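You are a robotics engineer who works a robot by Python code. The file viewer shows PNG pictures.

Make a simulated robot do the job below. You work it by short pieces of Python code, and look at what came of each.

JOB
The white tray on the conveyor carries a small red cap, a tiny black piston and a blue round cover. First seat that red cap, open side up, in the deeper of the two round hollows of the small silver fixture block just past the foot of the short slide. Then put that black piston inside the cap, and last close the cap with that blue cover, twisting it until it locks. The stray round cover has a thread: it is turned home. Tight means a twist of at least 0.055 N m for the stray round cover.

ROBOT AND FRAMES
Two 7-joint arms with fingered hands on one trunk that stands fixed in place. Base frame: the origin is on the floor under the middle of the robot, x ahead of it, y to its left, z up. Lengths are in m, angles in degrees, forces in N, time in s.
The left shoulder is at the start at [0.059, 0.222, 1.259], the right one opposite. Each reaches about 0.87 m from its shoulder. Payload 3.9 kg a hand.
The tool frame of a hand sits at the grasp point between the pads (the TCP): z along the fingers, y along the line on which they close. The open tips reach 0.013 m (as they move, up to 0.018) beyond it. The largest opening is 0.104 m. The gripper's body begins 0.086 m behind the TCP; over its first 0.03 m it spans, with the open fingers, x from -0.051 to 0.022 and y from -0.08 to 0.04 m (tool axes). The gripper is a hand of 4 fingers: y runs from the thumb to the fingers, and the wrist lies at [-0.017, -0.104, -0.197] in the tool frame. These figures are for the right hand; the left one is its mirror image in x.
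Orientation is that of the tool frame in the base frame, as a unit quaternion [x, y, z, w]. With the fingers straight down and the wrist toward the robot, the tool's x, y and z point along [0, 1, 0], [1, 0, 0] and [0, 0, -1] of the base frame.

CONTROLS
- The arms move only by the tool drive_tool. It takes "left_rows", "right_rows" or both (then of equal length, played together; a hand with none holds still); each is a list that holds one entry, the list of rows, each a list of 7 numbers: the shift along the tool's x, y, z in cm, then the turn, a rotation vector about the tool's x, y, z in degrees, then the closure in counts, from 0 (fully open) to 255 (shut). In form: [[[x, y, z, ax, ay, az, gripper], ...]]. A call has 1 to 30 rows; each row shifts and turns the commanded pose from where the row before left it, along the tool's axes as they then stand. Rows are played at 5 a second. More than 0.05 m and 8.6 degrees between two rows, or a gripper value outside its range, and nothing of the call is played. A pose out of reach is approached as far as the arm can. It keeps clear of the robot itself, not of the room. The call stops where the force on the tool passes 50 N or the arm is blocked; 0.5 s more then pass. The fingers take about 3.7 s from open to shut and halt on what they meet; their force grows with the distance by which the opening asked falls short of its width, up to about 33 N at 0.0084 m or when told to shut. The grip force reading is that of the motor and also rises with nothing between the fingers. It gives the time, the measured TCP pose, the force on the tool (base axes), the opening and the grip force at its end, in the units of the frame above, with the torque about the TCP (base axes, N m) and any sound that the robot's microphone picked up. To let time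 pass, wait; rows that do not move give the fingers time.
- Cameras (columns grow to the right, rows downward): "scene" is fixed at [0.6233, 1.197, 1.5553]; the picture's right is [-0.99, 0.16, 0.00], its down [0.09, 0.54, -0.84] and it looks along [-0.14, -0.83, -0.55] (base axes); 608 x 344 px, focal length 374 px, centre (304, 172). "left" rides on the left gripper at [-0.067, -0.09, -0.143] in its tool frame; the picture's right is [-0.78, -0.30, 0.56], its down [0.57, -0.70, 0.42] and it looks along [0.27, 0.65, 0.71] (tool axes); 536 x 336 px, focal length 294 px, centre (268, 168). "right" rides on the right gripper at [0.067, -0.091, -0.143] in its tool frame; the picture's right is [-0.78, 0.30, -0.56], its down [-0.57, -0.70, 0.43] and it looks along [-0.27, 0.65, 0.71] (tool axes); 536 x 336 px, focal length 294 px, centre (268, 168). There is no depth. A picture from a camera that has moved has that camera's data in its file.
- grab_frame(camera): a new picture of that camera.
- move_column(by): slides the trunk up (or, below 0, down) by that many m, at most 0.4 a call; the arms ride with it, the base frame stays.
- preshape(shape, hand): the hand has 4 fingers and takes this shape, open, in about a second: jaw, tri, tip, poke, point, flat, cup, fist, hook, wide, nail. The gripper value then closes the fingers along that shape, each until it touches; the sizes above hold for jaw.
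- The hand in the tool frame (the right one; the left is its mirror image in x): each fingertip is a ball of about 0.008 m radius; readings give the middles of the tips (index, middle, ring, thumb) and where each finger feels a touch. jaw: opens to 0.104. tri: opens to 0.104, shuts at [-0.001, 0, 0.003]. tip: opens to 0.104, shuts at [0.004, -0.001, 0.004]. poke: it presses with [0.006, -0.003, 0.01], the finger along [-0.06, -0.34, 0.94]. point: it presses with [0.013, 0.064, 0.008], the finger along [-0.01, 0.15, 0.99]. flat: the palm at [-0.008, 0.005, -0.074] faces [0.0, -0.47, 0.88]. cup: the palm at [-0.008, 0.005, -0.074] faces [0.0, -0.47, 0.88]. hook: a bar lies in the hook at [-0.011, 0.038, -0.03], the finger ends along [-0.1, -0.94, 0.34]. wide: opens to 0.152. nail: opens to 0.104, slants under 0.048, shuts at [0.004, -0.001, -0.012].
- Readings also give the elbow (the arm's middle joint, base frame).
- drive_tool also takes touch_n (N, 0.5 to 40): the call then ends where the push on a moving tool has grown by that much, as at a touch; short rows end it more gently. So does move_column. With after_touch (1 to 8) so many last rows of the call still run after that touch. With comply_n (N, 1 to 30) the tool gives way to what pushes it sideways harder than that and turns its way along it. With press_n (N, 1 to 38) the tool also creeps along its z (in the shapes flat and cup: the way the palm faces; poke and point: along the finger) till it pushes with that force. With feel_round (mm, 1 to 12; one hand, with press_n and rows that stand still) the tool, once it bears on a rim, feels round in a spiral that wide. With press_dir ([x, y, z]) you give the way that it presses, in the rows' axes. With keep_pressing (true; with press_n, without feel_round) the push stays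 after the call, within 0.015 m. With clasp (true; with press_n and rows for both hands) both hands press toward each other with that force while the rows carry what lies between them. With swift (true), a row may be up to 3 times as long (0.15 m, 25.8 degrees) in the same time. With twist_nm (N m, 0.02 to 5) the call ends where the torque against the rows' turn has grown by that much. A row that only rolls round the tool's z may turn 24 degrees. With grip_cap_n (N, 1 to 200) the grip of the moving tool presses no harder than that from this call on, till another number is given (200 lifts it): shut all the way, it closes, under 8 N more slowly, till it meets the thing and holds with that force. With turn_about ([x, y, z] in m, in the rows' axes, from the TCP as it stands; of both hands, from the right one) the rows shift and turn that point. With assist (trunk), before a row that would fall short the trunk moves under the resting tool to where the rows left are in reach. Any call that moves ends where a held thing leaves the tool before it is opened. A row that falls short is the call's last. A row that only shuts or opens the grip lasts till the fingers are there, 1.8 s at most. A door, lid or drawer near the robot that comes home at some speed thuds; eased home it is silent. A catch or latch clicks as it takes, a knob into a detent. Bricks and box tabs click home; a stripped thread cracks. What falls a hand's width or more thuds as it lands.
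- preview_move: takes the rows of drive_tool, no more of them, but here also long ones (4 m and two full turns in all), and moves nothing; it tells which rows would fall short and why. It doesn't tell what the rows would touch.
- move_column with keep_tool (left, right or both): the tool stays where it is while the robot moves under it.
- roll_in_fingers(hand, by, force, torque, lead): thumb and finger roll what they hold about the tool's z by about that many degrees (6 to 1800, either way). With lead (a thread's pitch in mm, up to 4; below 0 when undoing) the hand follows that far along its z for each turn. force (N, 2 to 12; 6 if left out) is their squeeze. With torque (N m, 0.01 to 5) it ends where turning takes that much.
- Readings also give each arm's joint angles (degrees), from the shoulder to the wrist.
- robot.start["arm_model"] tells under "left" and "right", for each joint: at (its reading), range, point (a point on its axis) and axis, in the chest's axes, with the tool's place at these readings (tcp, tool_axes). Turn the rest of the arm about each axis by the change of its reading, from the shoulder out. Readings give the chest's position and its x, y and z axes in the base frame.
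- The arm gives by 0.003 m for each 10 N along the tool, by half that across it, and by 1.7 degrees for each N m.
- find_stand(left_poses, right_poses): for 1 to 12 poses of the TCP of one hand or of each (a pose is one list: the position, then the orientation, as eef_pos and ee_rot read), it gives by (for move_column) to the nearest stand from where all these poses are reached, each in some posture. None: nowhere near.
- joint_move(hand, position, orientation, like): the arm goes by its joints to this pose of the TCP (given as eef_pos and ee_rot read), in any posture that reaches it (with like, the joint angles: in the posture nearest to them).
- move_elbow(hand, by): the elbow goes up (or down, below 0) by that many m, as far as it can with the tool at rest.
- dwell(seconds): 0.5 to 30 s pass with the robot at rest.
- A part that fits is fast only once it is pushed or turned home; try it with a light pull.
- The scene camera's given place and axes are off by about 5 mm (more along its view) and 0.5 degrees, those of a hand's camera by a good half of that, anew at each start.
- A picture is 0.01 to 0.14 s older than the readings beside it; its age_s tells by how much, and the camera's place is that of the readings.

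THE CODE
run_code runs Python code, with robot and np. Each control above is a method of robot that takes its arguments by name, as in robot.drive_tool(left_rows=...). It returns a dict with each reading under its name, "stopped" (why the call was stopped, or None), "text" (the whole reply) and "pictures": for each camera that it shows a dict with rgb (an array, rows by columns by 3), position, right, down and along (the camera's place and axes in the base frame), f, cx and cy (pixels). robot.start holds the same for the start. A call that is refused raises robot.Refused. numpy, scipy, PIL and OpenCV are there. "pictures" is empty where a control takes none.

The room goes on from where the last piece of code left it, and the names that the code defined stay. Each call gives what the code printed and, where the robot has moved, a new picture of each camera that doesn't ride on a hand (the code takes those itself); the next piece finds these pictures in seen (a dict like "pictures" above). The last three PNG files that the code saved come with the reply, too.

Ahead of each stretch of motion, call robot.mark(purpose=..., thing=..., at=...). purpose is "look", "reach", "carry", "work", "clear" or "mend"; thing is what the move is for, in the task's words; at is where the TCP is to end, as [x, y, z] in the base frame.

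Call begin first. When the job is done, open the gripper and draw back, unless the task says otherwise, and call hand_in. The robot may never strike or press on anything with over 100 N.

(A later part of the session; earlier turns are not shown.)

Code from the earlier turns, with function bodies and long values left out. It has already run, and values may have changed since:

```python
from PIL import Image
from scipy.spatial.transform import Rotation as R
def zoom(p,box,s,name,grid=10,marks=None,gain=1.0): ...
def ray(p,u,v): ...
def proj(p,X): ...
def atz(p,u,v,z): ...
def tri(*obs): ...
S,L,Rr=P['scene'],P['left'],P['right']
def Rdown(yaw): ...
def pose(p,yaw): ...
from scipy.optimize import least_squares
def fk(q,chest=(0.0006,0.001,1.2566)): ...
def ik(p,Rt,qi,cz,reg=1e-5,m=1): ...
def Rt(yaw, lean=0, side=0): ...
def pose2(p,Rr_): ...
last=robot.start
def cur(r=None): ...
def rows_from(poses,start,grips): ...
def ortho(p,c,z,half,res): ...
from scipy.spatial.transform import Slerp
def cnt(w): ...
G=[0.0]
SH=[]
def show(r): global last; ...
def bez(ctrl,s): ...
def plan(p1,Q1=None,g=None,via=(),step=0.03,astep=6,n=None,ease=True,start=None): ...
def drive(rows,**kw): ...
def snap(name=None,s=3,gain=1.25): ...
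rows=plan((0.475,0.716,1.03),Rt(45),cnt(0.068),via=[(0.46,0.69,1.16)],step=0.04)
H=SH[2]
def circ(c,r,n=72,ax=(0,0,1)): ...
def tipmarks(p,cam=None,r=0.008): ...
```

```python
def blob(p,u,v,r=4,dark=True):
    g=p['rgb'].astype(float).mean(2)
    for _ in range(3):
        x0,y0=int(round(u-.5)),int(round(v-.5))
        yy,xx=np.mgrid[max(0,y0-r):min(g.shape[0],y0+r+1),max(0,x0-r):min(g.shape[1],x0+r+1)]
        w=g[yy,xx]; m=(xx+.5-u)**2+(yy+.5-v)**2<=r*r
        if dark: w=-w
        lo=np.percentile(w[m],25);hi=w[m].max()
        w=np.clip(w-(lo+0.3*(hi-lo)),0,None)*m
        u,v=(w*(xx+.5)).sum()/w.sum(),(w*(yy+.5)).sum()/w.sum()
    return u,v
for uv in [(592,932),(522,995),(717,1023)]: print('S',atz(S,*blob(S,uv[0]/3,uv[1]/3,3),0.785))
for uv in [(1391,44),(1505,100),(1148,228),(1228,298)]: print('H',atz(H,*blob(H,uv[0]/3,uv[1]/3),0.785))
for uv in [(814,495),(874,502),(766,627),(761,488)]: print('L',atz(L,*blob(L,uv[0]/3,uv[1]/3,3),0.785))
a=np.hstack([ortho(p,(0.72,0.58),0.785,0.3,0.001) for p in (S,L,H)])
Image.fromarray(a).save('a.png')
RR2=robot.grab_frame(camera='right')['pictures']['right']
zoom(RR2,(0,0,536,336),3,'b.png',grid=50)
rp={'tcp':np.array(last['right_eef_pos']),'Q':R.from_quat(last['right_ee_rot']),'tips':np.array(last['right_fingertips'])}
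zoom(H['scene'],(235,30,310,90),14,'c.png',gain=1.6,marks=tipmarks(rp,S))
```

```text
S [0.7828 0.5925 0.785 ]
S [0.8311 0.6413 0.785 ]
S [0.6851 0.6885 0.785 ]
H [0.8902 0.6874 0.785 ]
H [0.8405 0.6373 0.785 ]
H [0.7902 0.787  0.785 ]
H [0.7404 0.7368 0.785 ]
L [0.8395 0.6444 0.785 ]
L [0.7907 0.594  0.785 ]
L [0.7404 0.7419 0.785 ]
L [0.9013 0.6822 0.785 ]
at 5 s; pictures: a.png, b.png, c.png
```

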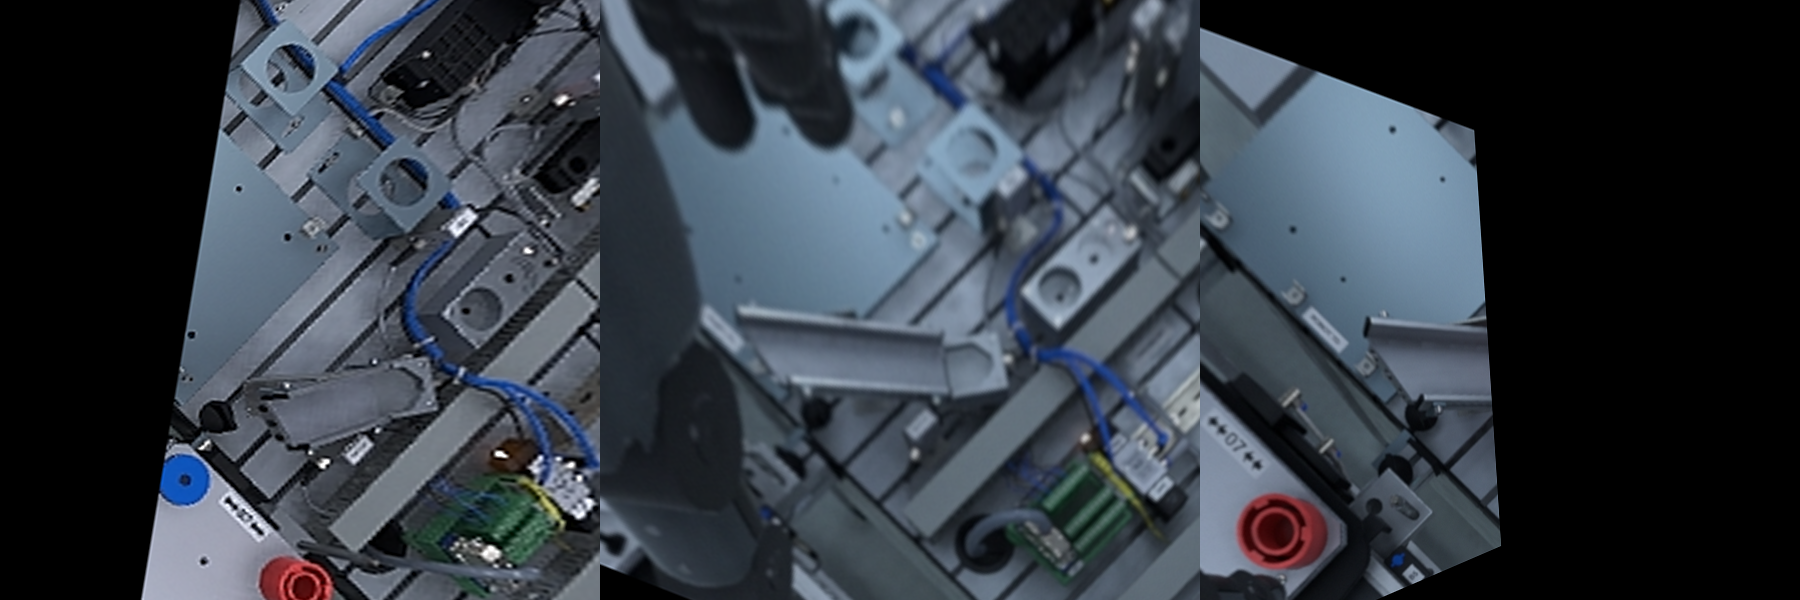

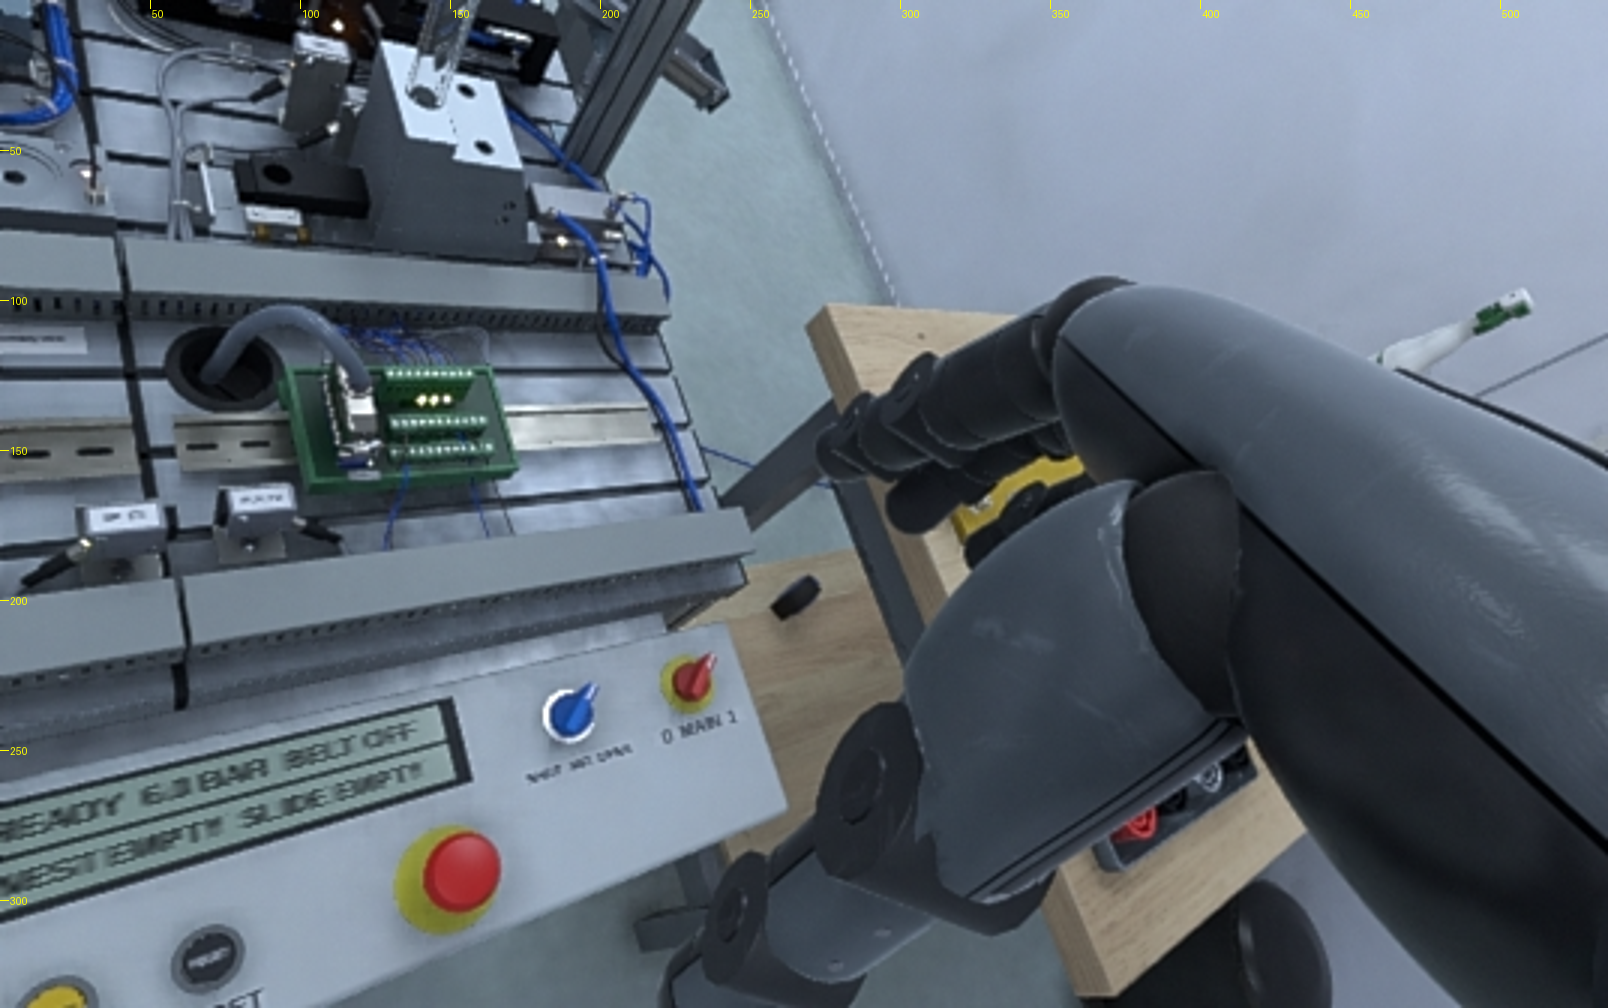

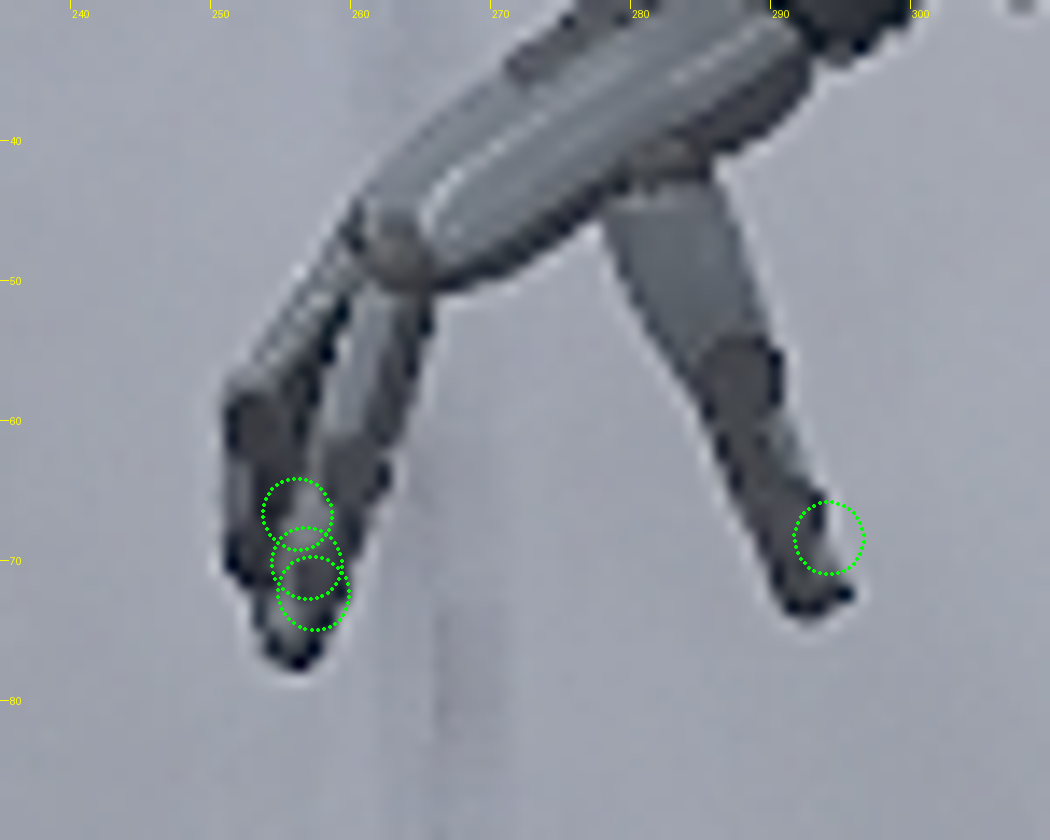

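```python
CAMS={'S':(S,'s'),'L0':(L,'l'),'L1':(SH[1],'l'),'L2':(H,'l'),'R0':(Rr,'r'),'R1':(RR2,'r')}
OBS=[];KN={}
def ob(n,c,u,v,s=0.4): OBS.append((n,c,u,v,s))
def obb(n,c,u,v,r=3,s=0.3,dark=True): ob(n,c,*blob(CAMS[c][0],u,v,r,dark),s)
obb('deep','S',180+538/11,215+427/11);obb('deep','L0',310+486/11,95+564/11);obb('deep','L1',1019/3,377/3)
obb('shal','S',180+412/11,215+324/11);obb('shal','L0',310+529/11,95+372/11);obb('shal','L1',1033/3,324/3);obb('shal','R0',9,92.7,5);obb('shal','R1',5,59,5)
ob('rim','S',180+531/11,215+389/11);ob('rim','L0',310+469/11,95+537/11)
ob('c1','S',180+548/11,215+493/11,.6);ob('c1','L0',310+329/11,95+654/11,.6)
ob('c2','S',180+685/11,215+378/11,.6);ob('c2','L0',310+553/11,95+665/11,.6)
ob('cap','S',280+697/12,260+314/12,.25);ob('cap','L2',285+517/14,215+524/14,.25)
ob('cover','S',280+291/12,260+889/12,.25);ob('cover','L2',250+361/12,125+375/12,.25)
obb('th','S',280+686/12,260+741/12);obb('th','L2',250+298/12,125+1145/12,5)
obb('p1','S',592/3,932/3);obb('p1','L0',874/3,502/3)
obb('p2','S',522/3,995/3);obb('p2','L0',814/3,495/3);obb('p2','L2',1505/3,100/3,4)
obb('p3','L0',766/3,627/3);obb('p3','L2',1228/3,298/3,4)
ob('ptop','S',280+1066/12,260+466/12,.7);ob('ptop','L0',170+830/12,270+646/12,.7)
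ob('pdisc','S',280+1060/12,260+548/12,.6);ob('pdisc','L0',170+905/12,270+652/12,.6);ob('pdisc','L1',627/3,965/3,.8)
ob('estop','S',820/3,501/3,.8);ob('estop','R0',421/3,887/3,.8);ob('estop','R1',464/3,870/3,.8)
obb('blk','R0',262/3,261/3,6,.6);obb('blk','R1',277/3,175/3,6,.6);ob('blk','L0',1083/3,262/3,.8);ob('blk','L1',1047/3,192/3,.8);ob('blk','S',539/3,699/3,.8)
obb('h5','R0',448/3,235/3,4);obb('h5','R1',485/3,147/3,4)
obb('h4','R0',433/3,183/3,4);obb('h4','R1',466/3,90/3,4)
obb('lab','S',740/3,580/3,5,.8,False);obb('lab','L0',1395/3,266/3,6,.8,False);obb('lab','L1',1385/3,172/3,6,.8,False);ob('lab','R0',245/3,564/3,.8);ob('lab','R1',260/3,498/3,.8)
def known(n,c,X,u,v,s): KN[n]=np.array(X); ob(n,c,u,v,s)
def tipw(p,i): return p['tcp']+p['Q'].apply(p['tips'][i])
known('k1','S',tipw(L,2),325+303/12,55+590/12,.8)
known('k2','S',tipw(L,3),325+917/12,55+472/12,.8)
known('k3','S',tipw(rp,0),235+293/14,30+638/14,.8)
known('k4','S',tipw(rp,3),235+808/14,30+585/14,.8)
known('k5','L2',tipw(H,0),250+200/12,125+545/12,.8)
known('k6','L2',tipw(H,1),200+254/6,120+400/6,.8)
known('k7','L1',tipw(SH[1],1),200+370/10,110+602/10,1)
known('k8','L1',tipw(SH[1],0),200+600/10,110+416/10,1)
def corr(p,kind,e,dp=None):
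    B=np.stack([p['right'],p['down'],p['along']],1)
    x=e[kind].copy()
    if dp is not None: x=x+dp
    B2=B@R.from_rotvec(x[3:6]).as_matrix()
    o=dict(p);o['position']=p['position']+B@x[:3];o['right'],o['down'],o['along']=B2.T
    return o
def BA(verbose=True):
    global E,PTS,CC
    names=sorted({o[0] for o in OBS}-set(KN)); cn=[c for c in CAMS if c!='S']
    X0=[tri(*[(CAMS[o[1]][0],o[2],o[3]) for o in OBS if o[0]==n])[0] for n in names]
    sg=np.r_[[.005,.005,.008],[np.radians(.5)]*3,[.003]*3,[np.radians(.3)]*3,[.003]*3,[np.radians(.3)]*3,([.0004]*3+[np.radians(.06)]*3)*len(cn)]
    def un(x):
        y=x[:len(sg)]*sg
        e={'s':y[:6],'l':y[6:12],'r':y[12:18]}
        cc={c:corr(*CAMS[c],e,None if c=='S' else y[18+6*cn.index(c):24+6*cn.index(c)]) for c in CAMS}
        pts=dict(zip(names,x[len(sg):].reshape(-1,3)/100));pts.update(KN)
        return e,cc,pts
    def f(x):
        e,cc,pts=un(x)
        return np.r_[np.concatenate([(proj(cc[c],pts[n])-[u,v])/s for n,c,u,v,s in OBS]),x[:len(sg)]]
    s=least_squares(f,np.r_[np.zeros(len(sg)),np.ravel(X0)*100],loss='soft_l1',f_scale=2)
    E,CC,PTS=un(s.x)
    sd=np.sqrt(np.diag(np.linalg.inv(s.jac.T@s.jac)))[len(sg):].reshape(-1,3)*10
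    for k in E: print(k,E[k][:3]*1000,np.degrees(E[k][3:]))
    for n,d in zip(names,sd): print(n,PTS[n],np.round(d,1))
    for o,r_ in zip(OBS,s.fun[:2*len(OBS)].reshape(-1,2)):
        if abs(r_).max()>1.8: print('res',o[:2],r_*o[4])
BA()
```

```text
s [-0.4229 -2.4297  4.4638] [0.4117 0.0861 0.2651]
l [0.048  0.5404 2.3707] [0.1652 0.1761 0.1334]
r [-0.5517  0.1421  0.2952] [-0.1836 -0.0749  0.2191]
blk [0.8472 0.3138 0.8115] [2.8 1.9 2.9]
c1 [0.7009 0.456  0.8199] [2.2 1.9 3. ]
c2 [0.6671 0.4194 0.8172] [2.2 1.8 3. ]
cap [0.4751 0.7109 0.9673] [0.5 1.1 1.8]
cover [0.5569 0.7931 0.953 ] [0.9 1.6 1.7]
deep [0.7059 0.4179 0.8061] [2.  1.4 2.4]
estop [ 0.5402 -0.0151  0.8059] [2.4 3.1 5. ]
h4 [0.9428 0.2567 0.8843] [8.4 3.6 7.8]
h5 [0.9094 0.2225 0.8838] [8.  3.2 7.9]
lab [0.6434 0.178  0.8356] [2.1 1.9 2.9]
p1 [0.7798 0.5872 0.7972] [2.1 1.6 2.6]
p2 [0.8275 0.6358 0.7975] [2.4 1.5 2.6]
p3 [0.7324 0.7325 0.7958] [6.4 3.2 8.4]
pdisc [0.4234 0.7493 0.9456] [1.  1.6 2. ]
ptop [0.4234 0.7483 0.9644] [1.1 1.7 2.2]
rim [0.7056 0.4175 0.8185] [2.  1.6 2.6]
shal [0.7355 0.3853 0.8149] [2.  1.5 2.3]
th [0.4921 0.7761 0.9486] [0.6 1.5 1.8]
at 5 s; pictures: none, as the robot has not moved
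```

```python
from scipy.ndimage import map_coordinates
def fitcirc(p,c,r,sign=1,w=0.0015,chan=None,arc=None,n=72,ax=(0,0,1),iters=3,fixr=False):
    # edge fit in the plane through c; sign=+1 brighter outward
    a=p['rgb'].astype(float); g=a.mean(2) if chan is None else a@np.array(chan,float)
    c=np.array(c,float);ax=np.array(ax,float);ax/=np.linalg.norm(ax)
    e1=np.array([1.,0,0])-ax*ax[0];e1/=np.linalg.norm(e1);e2=np.cross(ax,e1)
    t=np.radians(np.linspace(0,360,n,endpoint=False) if arc is None else np.concatenate([np.arange(x,y,4) for x,y in arc]))
    D=np.outer(np.cos(t),e1)+np.outer(np.sin(t),e2)
    for _ in range(iters):
        rs=np.linspace(r-w,r+w,41)
        uv=proj(p,(c+D[:,None,:]*rs[None,:,None]).reshape(-1,3))
        v=map_coordinates(g,[uv[:,1]-.5,uv[:,0]-.5],order=3,mode='nearest').reshape(len(t),-1)
        gr=sign*np.gradient(v,axis=1); k=gr.argmax(1); wt=np.clip(gr.max(1),0,None); wt=np.clip(wt/np.percentile(wt,70),0,1)*((k>0)&(k<40))
        xy=np.c_[np.cos(t),np.sin(t)]*rs[k][:,None]
        s=least_squares(lambda x:wt*(np.linalg.norm(xy*1000-x[:2],axis=1)-(r*1000 if fixr else x[2])),[0,0,r*1000],loss='cauchy',f_scale=0.2)
        c=c+(s.x[0]*e1+s.x[1]*e2)/1000
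        if not fixr: r=s.x[2]/1000
    return c,round(r,5),round(float(np.median(abs(s.fun))),3)
h=CC['L2'];c=PTS['cap']
print(fitcirc(h,c,0.0098,1));print(fitcirc(h,c,0.0128,-1));print(fitcirc(h,c,0.0168,1));print(fitcirc(h,c,0.020,1,chan=(0,1,0),arc=[(-60,150)]))
print('cover',fitcirc(h,PTS['cover'],0.020,1,chan=(1,0,0),arc=[(-60,90)]),fitcirc(CC['S'],PTS['cover'],0.020,1,w=0.003,chan=(1,0,0),arc=[(150,390)]))
print('hollow',fitcirc(CC['S'],PTS['rim'],0.021,1,w=0.004),fitcirc(CC['L0'],PTS['rim'],0.021,1,w=0.004),fitcirc(CC['L1'],PTS['rim'],0.021,1,w=0.004))
m=[tuple(x) for x in proj(h,circ(c,0.02))]+[(*x,(255,255,0)) for x in proj(h,circ(c-[0,0,0.0187],0.02))]
zoom(H,(285,215,380,295),14,'a.png',gain=1.3,marks=m)
s_=CC['S']
m=[tuple(x) for x in proj(s_,circ(c,0.02))]+[(*x,(255,255,0)) for x in proj(s_,circ(c-[0,0,0.0187],0.02))]
m+=[tuple(x) for x in proj(s_,circ(PTS['pdisc'],0.008,24))]+[tuple(x) for x in proj(s_,circ(PTS['ptop'],0.004,12))]+[tuple(x) for x in proj(s_,circ(PTS['cover'],0.02))]
zoom(S,(280,260,400,344),12,'b.png',marks=m,gain=1.8)
```

```text
(array([0.4751, 0.7113, 0.9673]), np.float64(0.00977), 0.068)
(array([0.4752, 0.7114, 0.9673]), np.float64(0.01264), 0.067)
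(array([0.4753, 0.712 , 0.9673]), np.float64(0.01687), 0.063)
(array([0.4751, 0.7116, 0.9673]), np.float64(0.01989), 0.073)
cover (array([0.5527, 0.7918, 0.953 ]), np.float64(0.02298), 0.055) (array([0.5571, 0.7942, 0.953 ]), np.float64(0.02021), 0.148)
hollow (array([0.7056, 0.4173, 0.8185]), np.float64(0.02111), 0.237) (array([0.7054, 0.418 , 0.8185]), np.float64(0.02035), 0.134) (array([0.7049, 0.4179, 0.8185]), np.float64(0.02012), 0.054)
at 5 s; pictures: a.png, b.png
```

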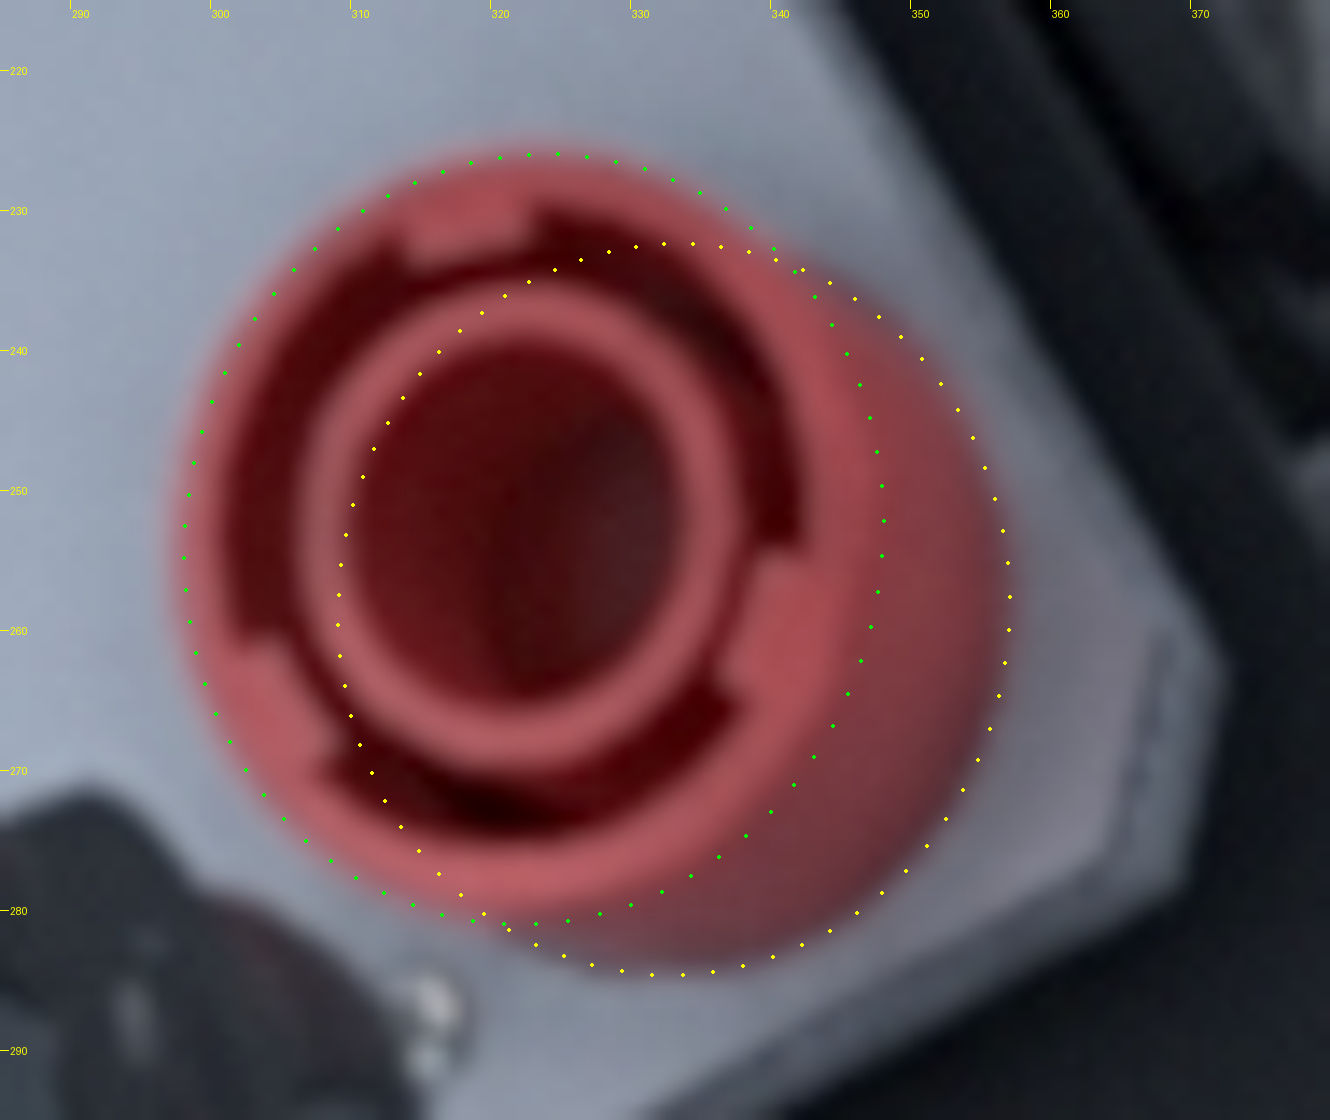

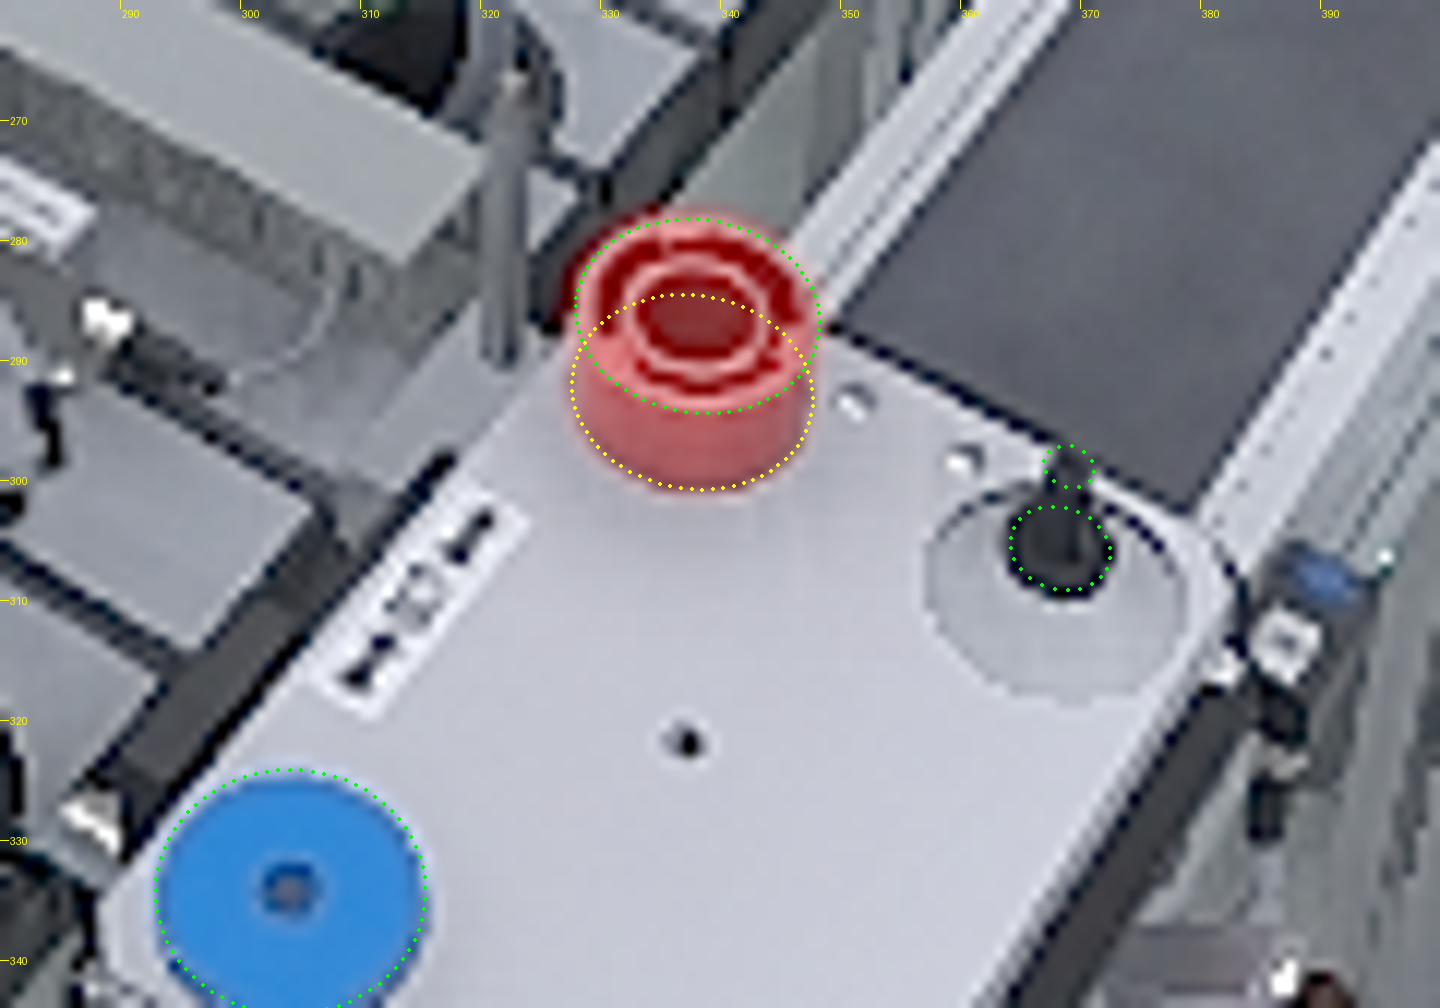

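```python
robot.mark(purpose='reach',thing='small red cap',at=[0.475,0.7115,0.9665])
r=drive(plan((0.475,0.7115,0.9665),Rt(45),cnt(0.052),step=0.018),)
p=snap('a.png')
def cc_(p): return corr(p,'l',E)
h=cc_(p);c=PTS['cap']
print(fitcirc(h,c,0.0098,1));print(fitcirc(h,c,0.0128,-1));print(fitcirc(h,c,0.0168,1))
zoom(p,(210,160,330,310),7,'b.png',gain=1.4,marks=[tuple(x) for x in proj(h,circ(c,0.02))]+tipmarks(p,h))
zoom(p['scene'],(300,250,380,320),14,'c.png',gain=1.4)
```

```text
t 7.1 stop None pos [0.4767 0.7113 0.9657] yaw 45.3 z [ 0.0029 -0.0034 -1.    ]
   left_contact_force [-0.1, -0.2, 0.7]
   left_moment [-0.01, 0.0, -0.02]
   left_finger_gap 0.052
   left_gripper_force 0.1
   left_shape tri
   left_fingertips [[-0.0099, 0.034, 0.0043], [0.0107, 0.034, 0.0041], [0.0314, -0.0076, -0.0544], [0.0005, -0.0345, 0.0034]]
   left_joint angles [-37.4, 103.7, 17.1, 86.6, 77.1, -43.8, 51.0]
   left_elbow [0.0747, 0.5036, 1.2308]
  * left joints allow a turn about the tool's z of [70.0, -60.0]
   chest [-0.0004, 0.0001, 1.1648]
shot 3
(array([0.4758, 0.7118, 0.9673]), np.float64(0.00976), 0.08)
(array([0.476 , 0.7118, 0.9673]), np.float64(0.01248), 0.076)
(array([0.4759, 0.713 , 0.9673]), np.float64(0.01697), 0.059)
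at 7 s; pictures: scene, a.png, b.png, c.png
```

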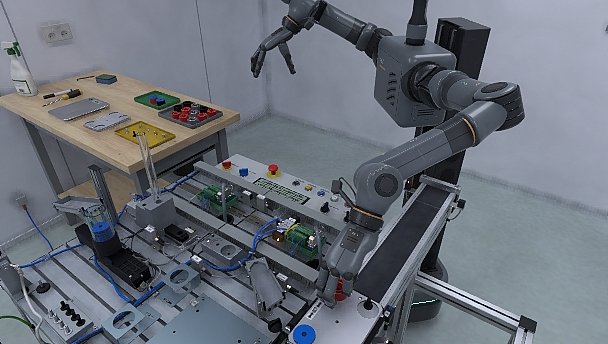

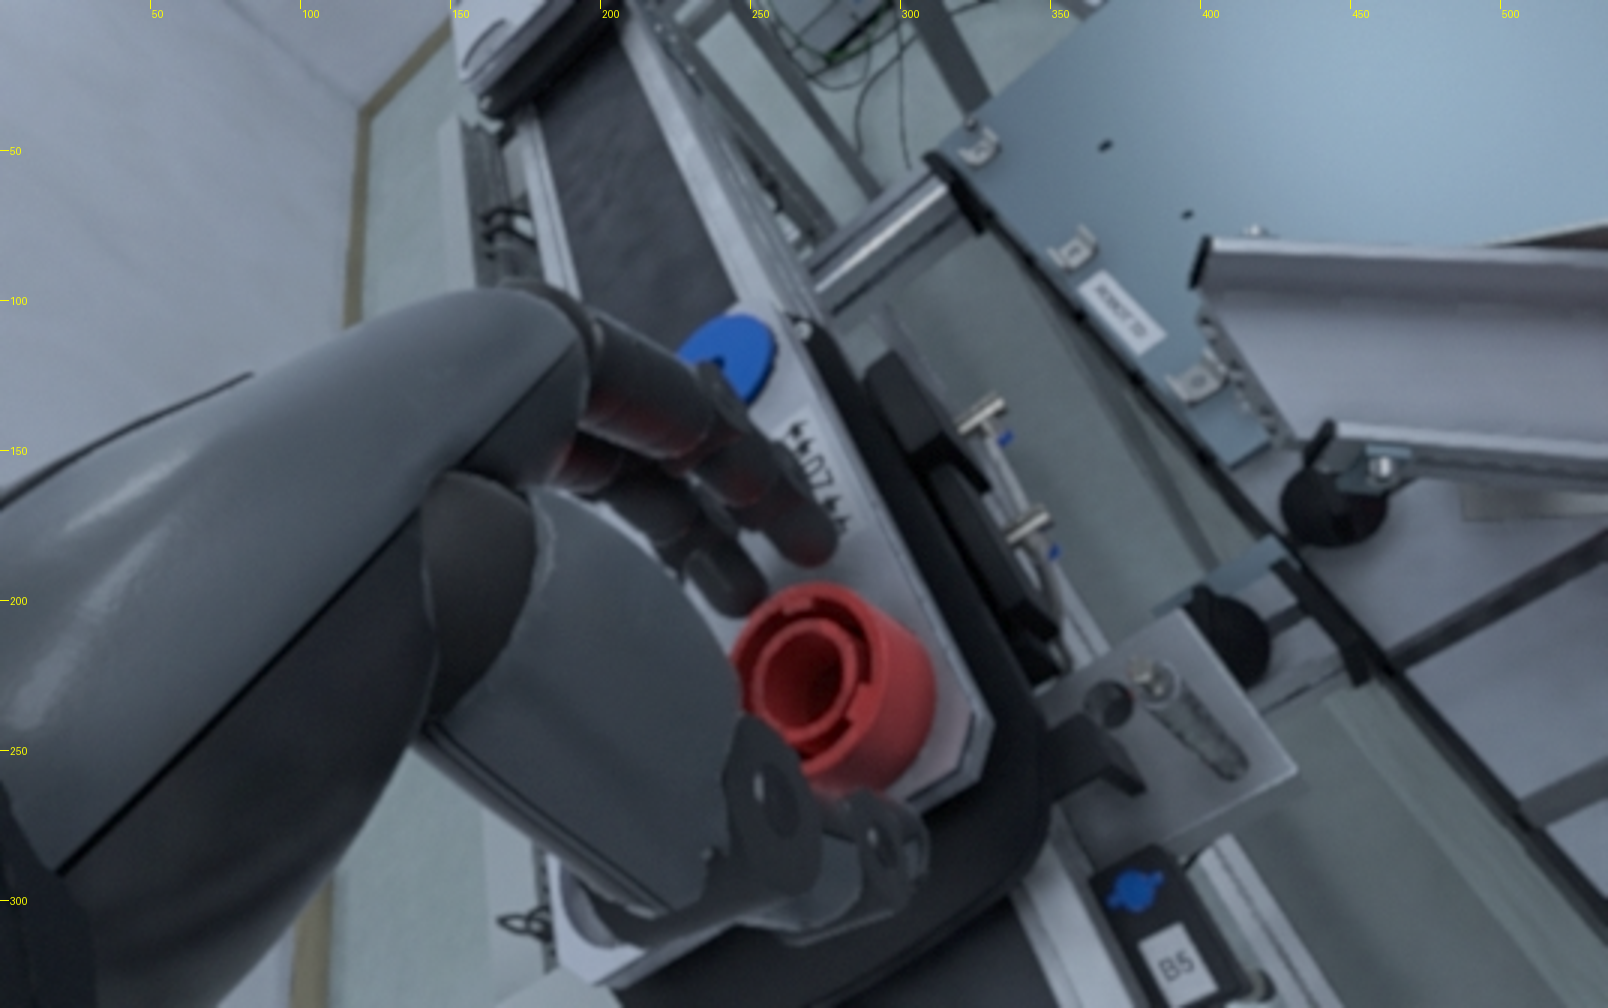

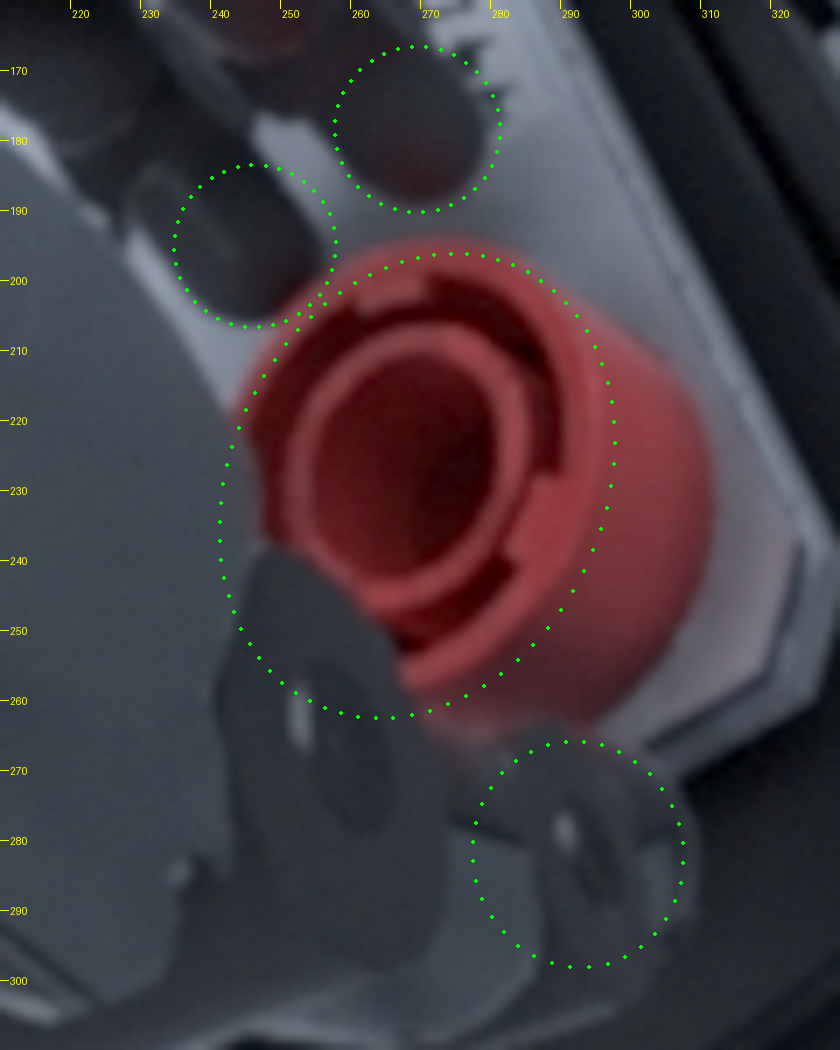

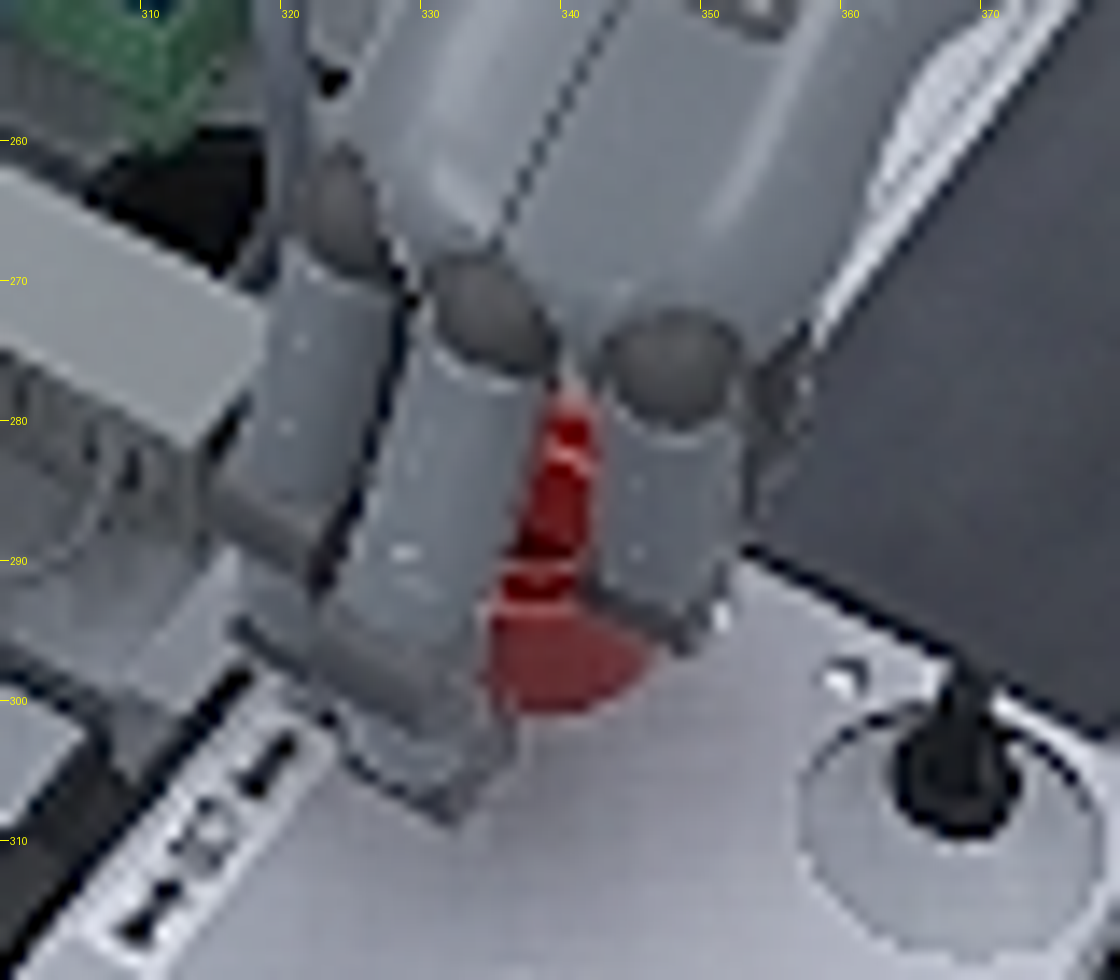

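```python
r=drive([[0,0,0,0,0,0,cnt(0.026)]],grip_cap_n=10)
p=snap()
h=cc_(p);c=PTS['cap']
print(fitcirc(h,c,0.0098,1));print(fitcirc(h,c,0.0128,-1));print(fitcirc(h,c,0.0168,1))
zoom(p,(210,160,330,310),7,'b.png',gain=1.4,marks=[tuple(x) for x in proj(h,circ(c,0.02))]+tipmarks(p,h))
```

```text
t 8.2 stop None pos [0.4767 0.7112 0.9662] yaw 45.3 z [ 0.0037 -0.0015 -1.    ]
   left_contact_force [-0.9, -0.6, 0.7]
   left_mean force [-0.07, -0.19, 0.19]
   left_moment [0.02, -0.05, 0.0]
   left_finger_gap 0.0337
   left_gripper_force 10.3
   left_shape tri
   left_fingertips [[-0.009, 0.0231, 0.0043], [0.0111, 0.024, 0.0038], [0.0304, -0.0073, -0.0586], [-0.0003, -0.0252, 0.0026]]
   left_touch [[-0.0073, 0.0188, 0.0039], [0.0088, 0.0193, 0.0041], None, [-0.0001, -0.0188, 0.0024]]
   left_joint angles [-37.4, 103.6, 17.2, 86.6, 77.1, -43.8, 50.9]
   left_elbow [0.0747, 0.5036, 1.2308]
  * left joints allow a turn about the tool's z of [70.0, -60.0]
   chest [-0.0004, 0.0, 1.1648]
shot 4
(array([0.4768, 0.7127, 0.9673]), np.float64(0.00967), 0.079)
(array([0.4768, 0.7127, 0.9673]), np.float64(0.01246), 0.072)
(array([0.4752, 0.7113, 0.9673]), np.float64(0.01701), 0.065)
at 8 s; pictures: scene, b.png
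```

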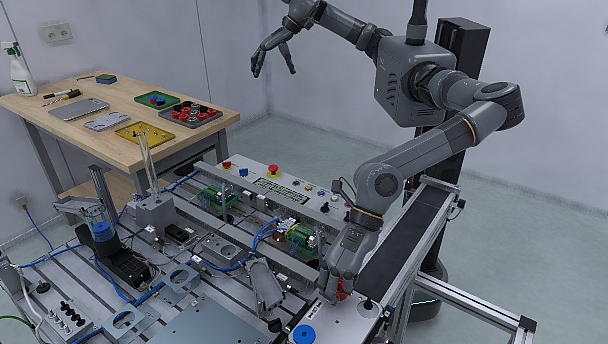

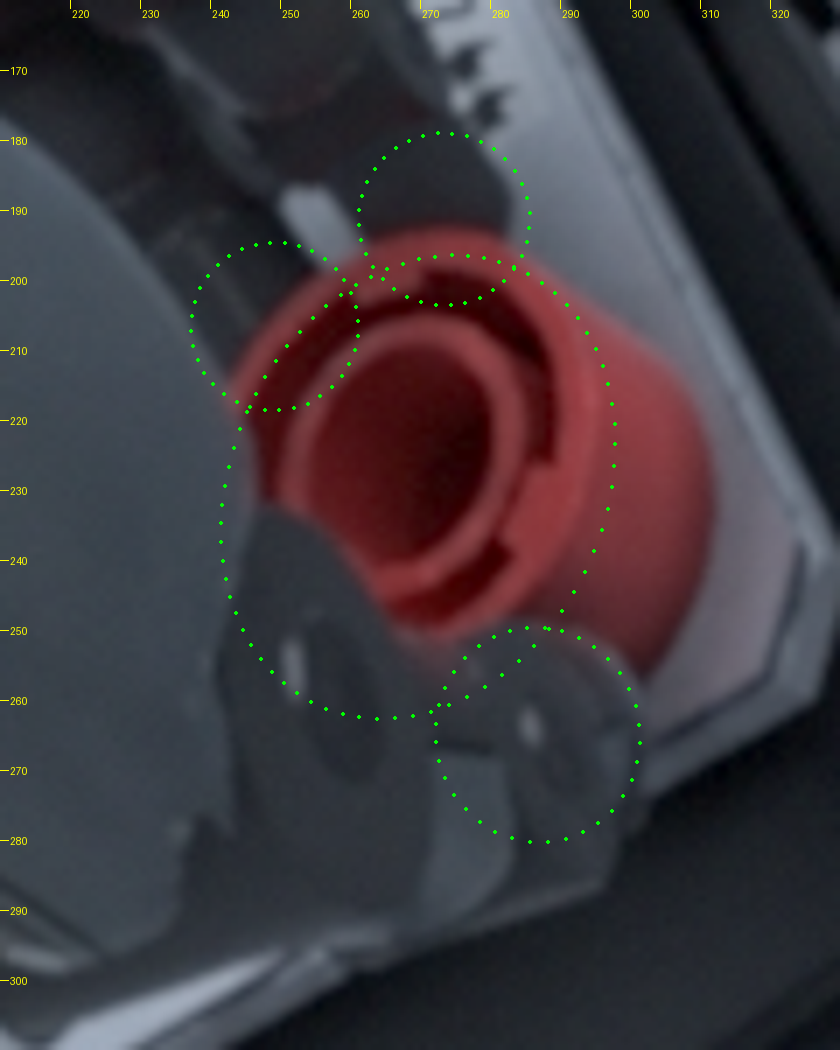

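```python
robot.mark(purpose='carry',thing='small red cap',at=[0.7055,0.417,0.828])
p0=cur()[0]
rows=plan((0.7055,0.416,0.882),Rt(45),via=[p0+[0,0,0.07],p0+[0,0,0.13],(0.7055,0.416,1.03)],step=0.035)
print(len(rows),robot.preview_move(left_rows=[rows])['text'])
print(np.round(rows[:4],2))
r=drive(rows)
p=snap('a.png')
h=cc_(p)
zoom(p,(230,170,400,310),7,'b.png',gain=1.4,marks=[tuple(x) for x in proj(h,circ(PTS['rim'],0.021))]+[tuple(proj(h,PTS[k])) for k in ('deep','shal','c1','c2')])
```

```text
22 every row is in reach
left fingertips at the last pose, as now bent (base frame): [[0.727, 0.427, 0.877], [0.712, 0.441, 0.877], [0.677, 0.432, 0.94], [0.685, 0.398, 0.878]]
[[ -0.     0.    -0.3    0.     0.     0.   191.25]
 [ -0.01  -0.    -0.85   0.     0.     0.01 191.25]
 [ -0.1   -0.01  -1.34   0.     0.01   0.01 191.25]
 [ -0.46  -0.06  -1.72   0.     0.01   0.01 191.25]]
t 14.4 stop None pos [0.7036 0.4164 0.8804] yaw 45.0 z [ 0.  0. -1.]
   left_contact_force [0.0, 0.4, -0.6]
   left_moment [0.03, 0.03, 0.03]
   left_finger_gap 0.0337
   left_gripper_force 9.4
   left_shape tri
   left_fingertips [[-0.009, 0.0231, 0.0043], [0.0111, 0.024, 0.0038], [0.0301, -0.005, -0.0629], [-0.0003, -0.0252, 0.0026]]
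   left_touch [[-0.0069, 0.0193, 0.0038], [0.0083, 0.0188, 0.0023], None, [0.0001, -0.0187, 0.0034]]
   left_joint angles [39.9, 43.4, -27.5, 72.8, 21.0, -79.0, 64.7]
   left_elbow [0.2729, 0.3861, 1.0269]
  * left joints allow a turn about the tool's z of [90.0, -60.0]
   chest [-0.0003, 0.0001, 1.165]
shot 5
at 14 s; pictures: scene, a.png, b.png
```

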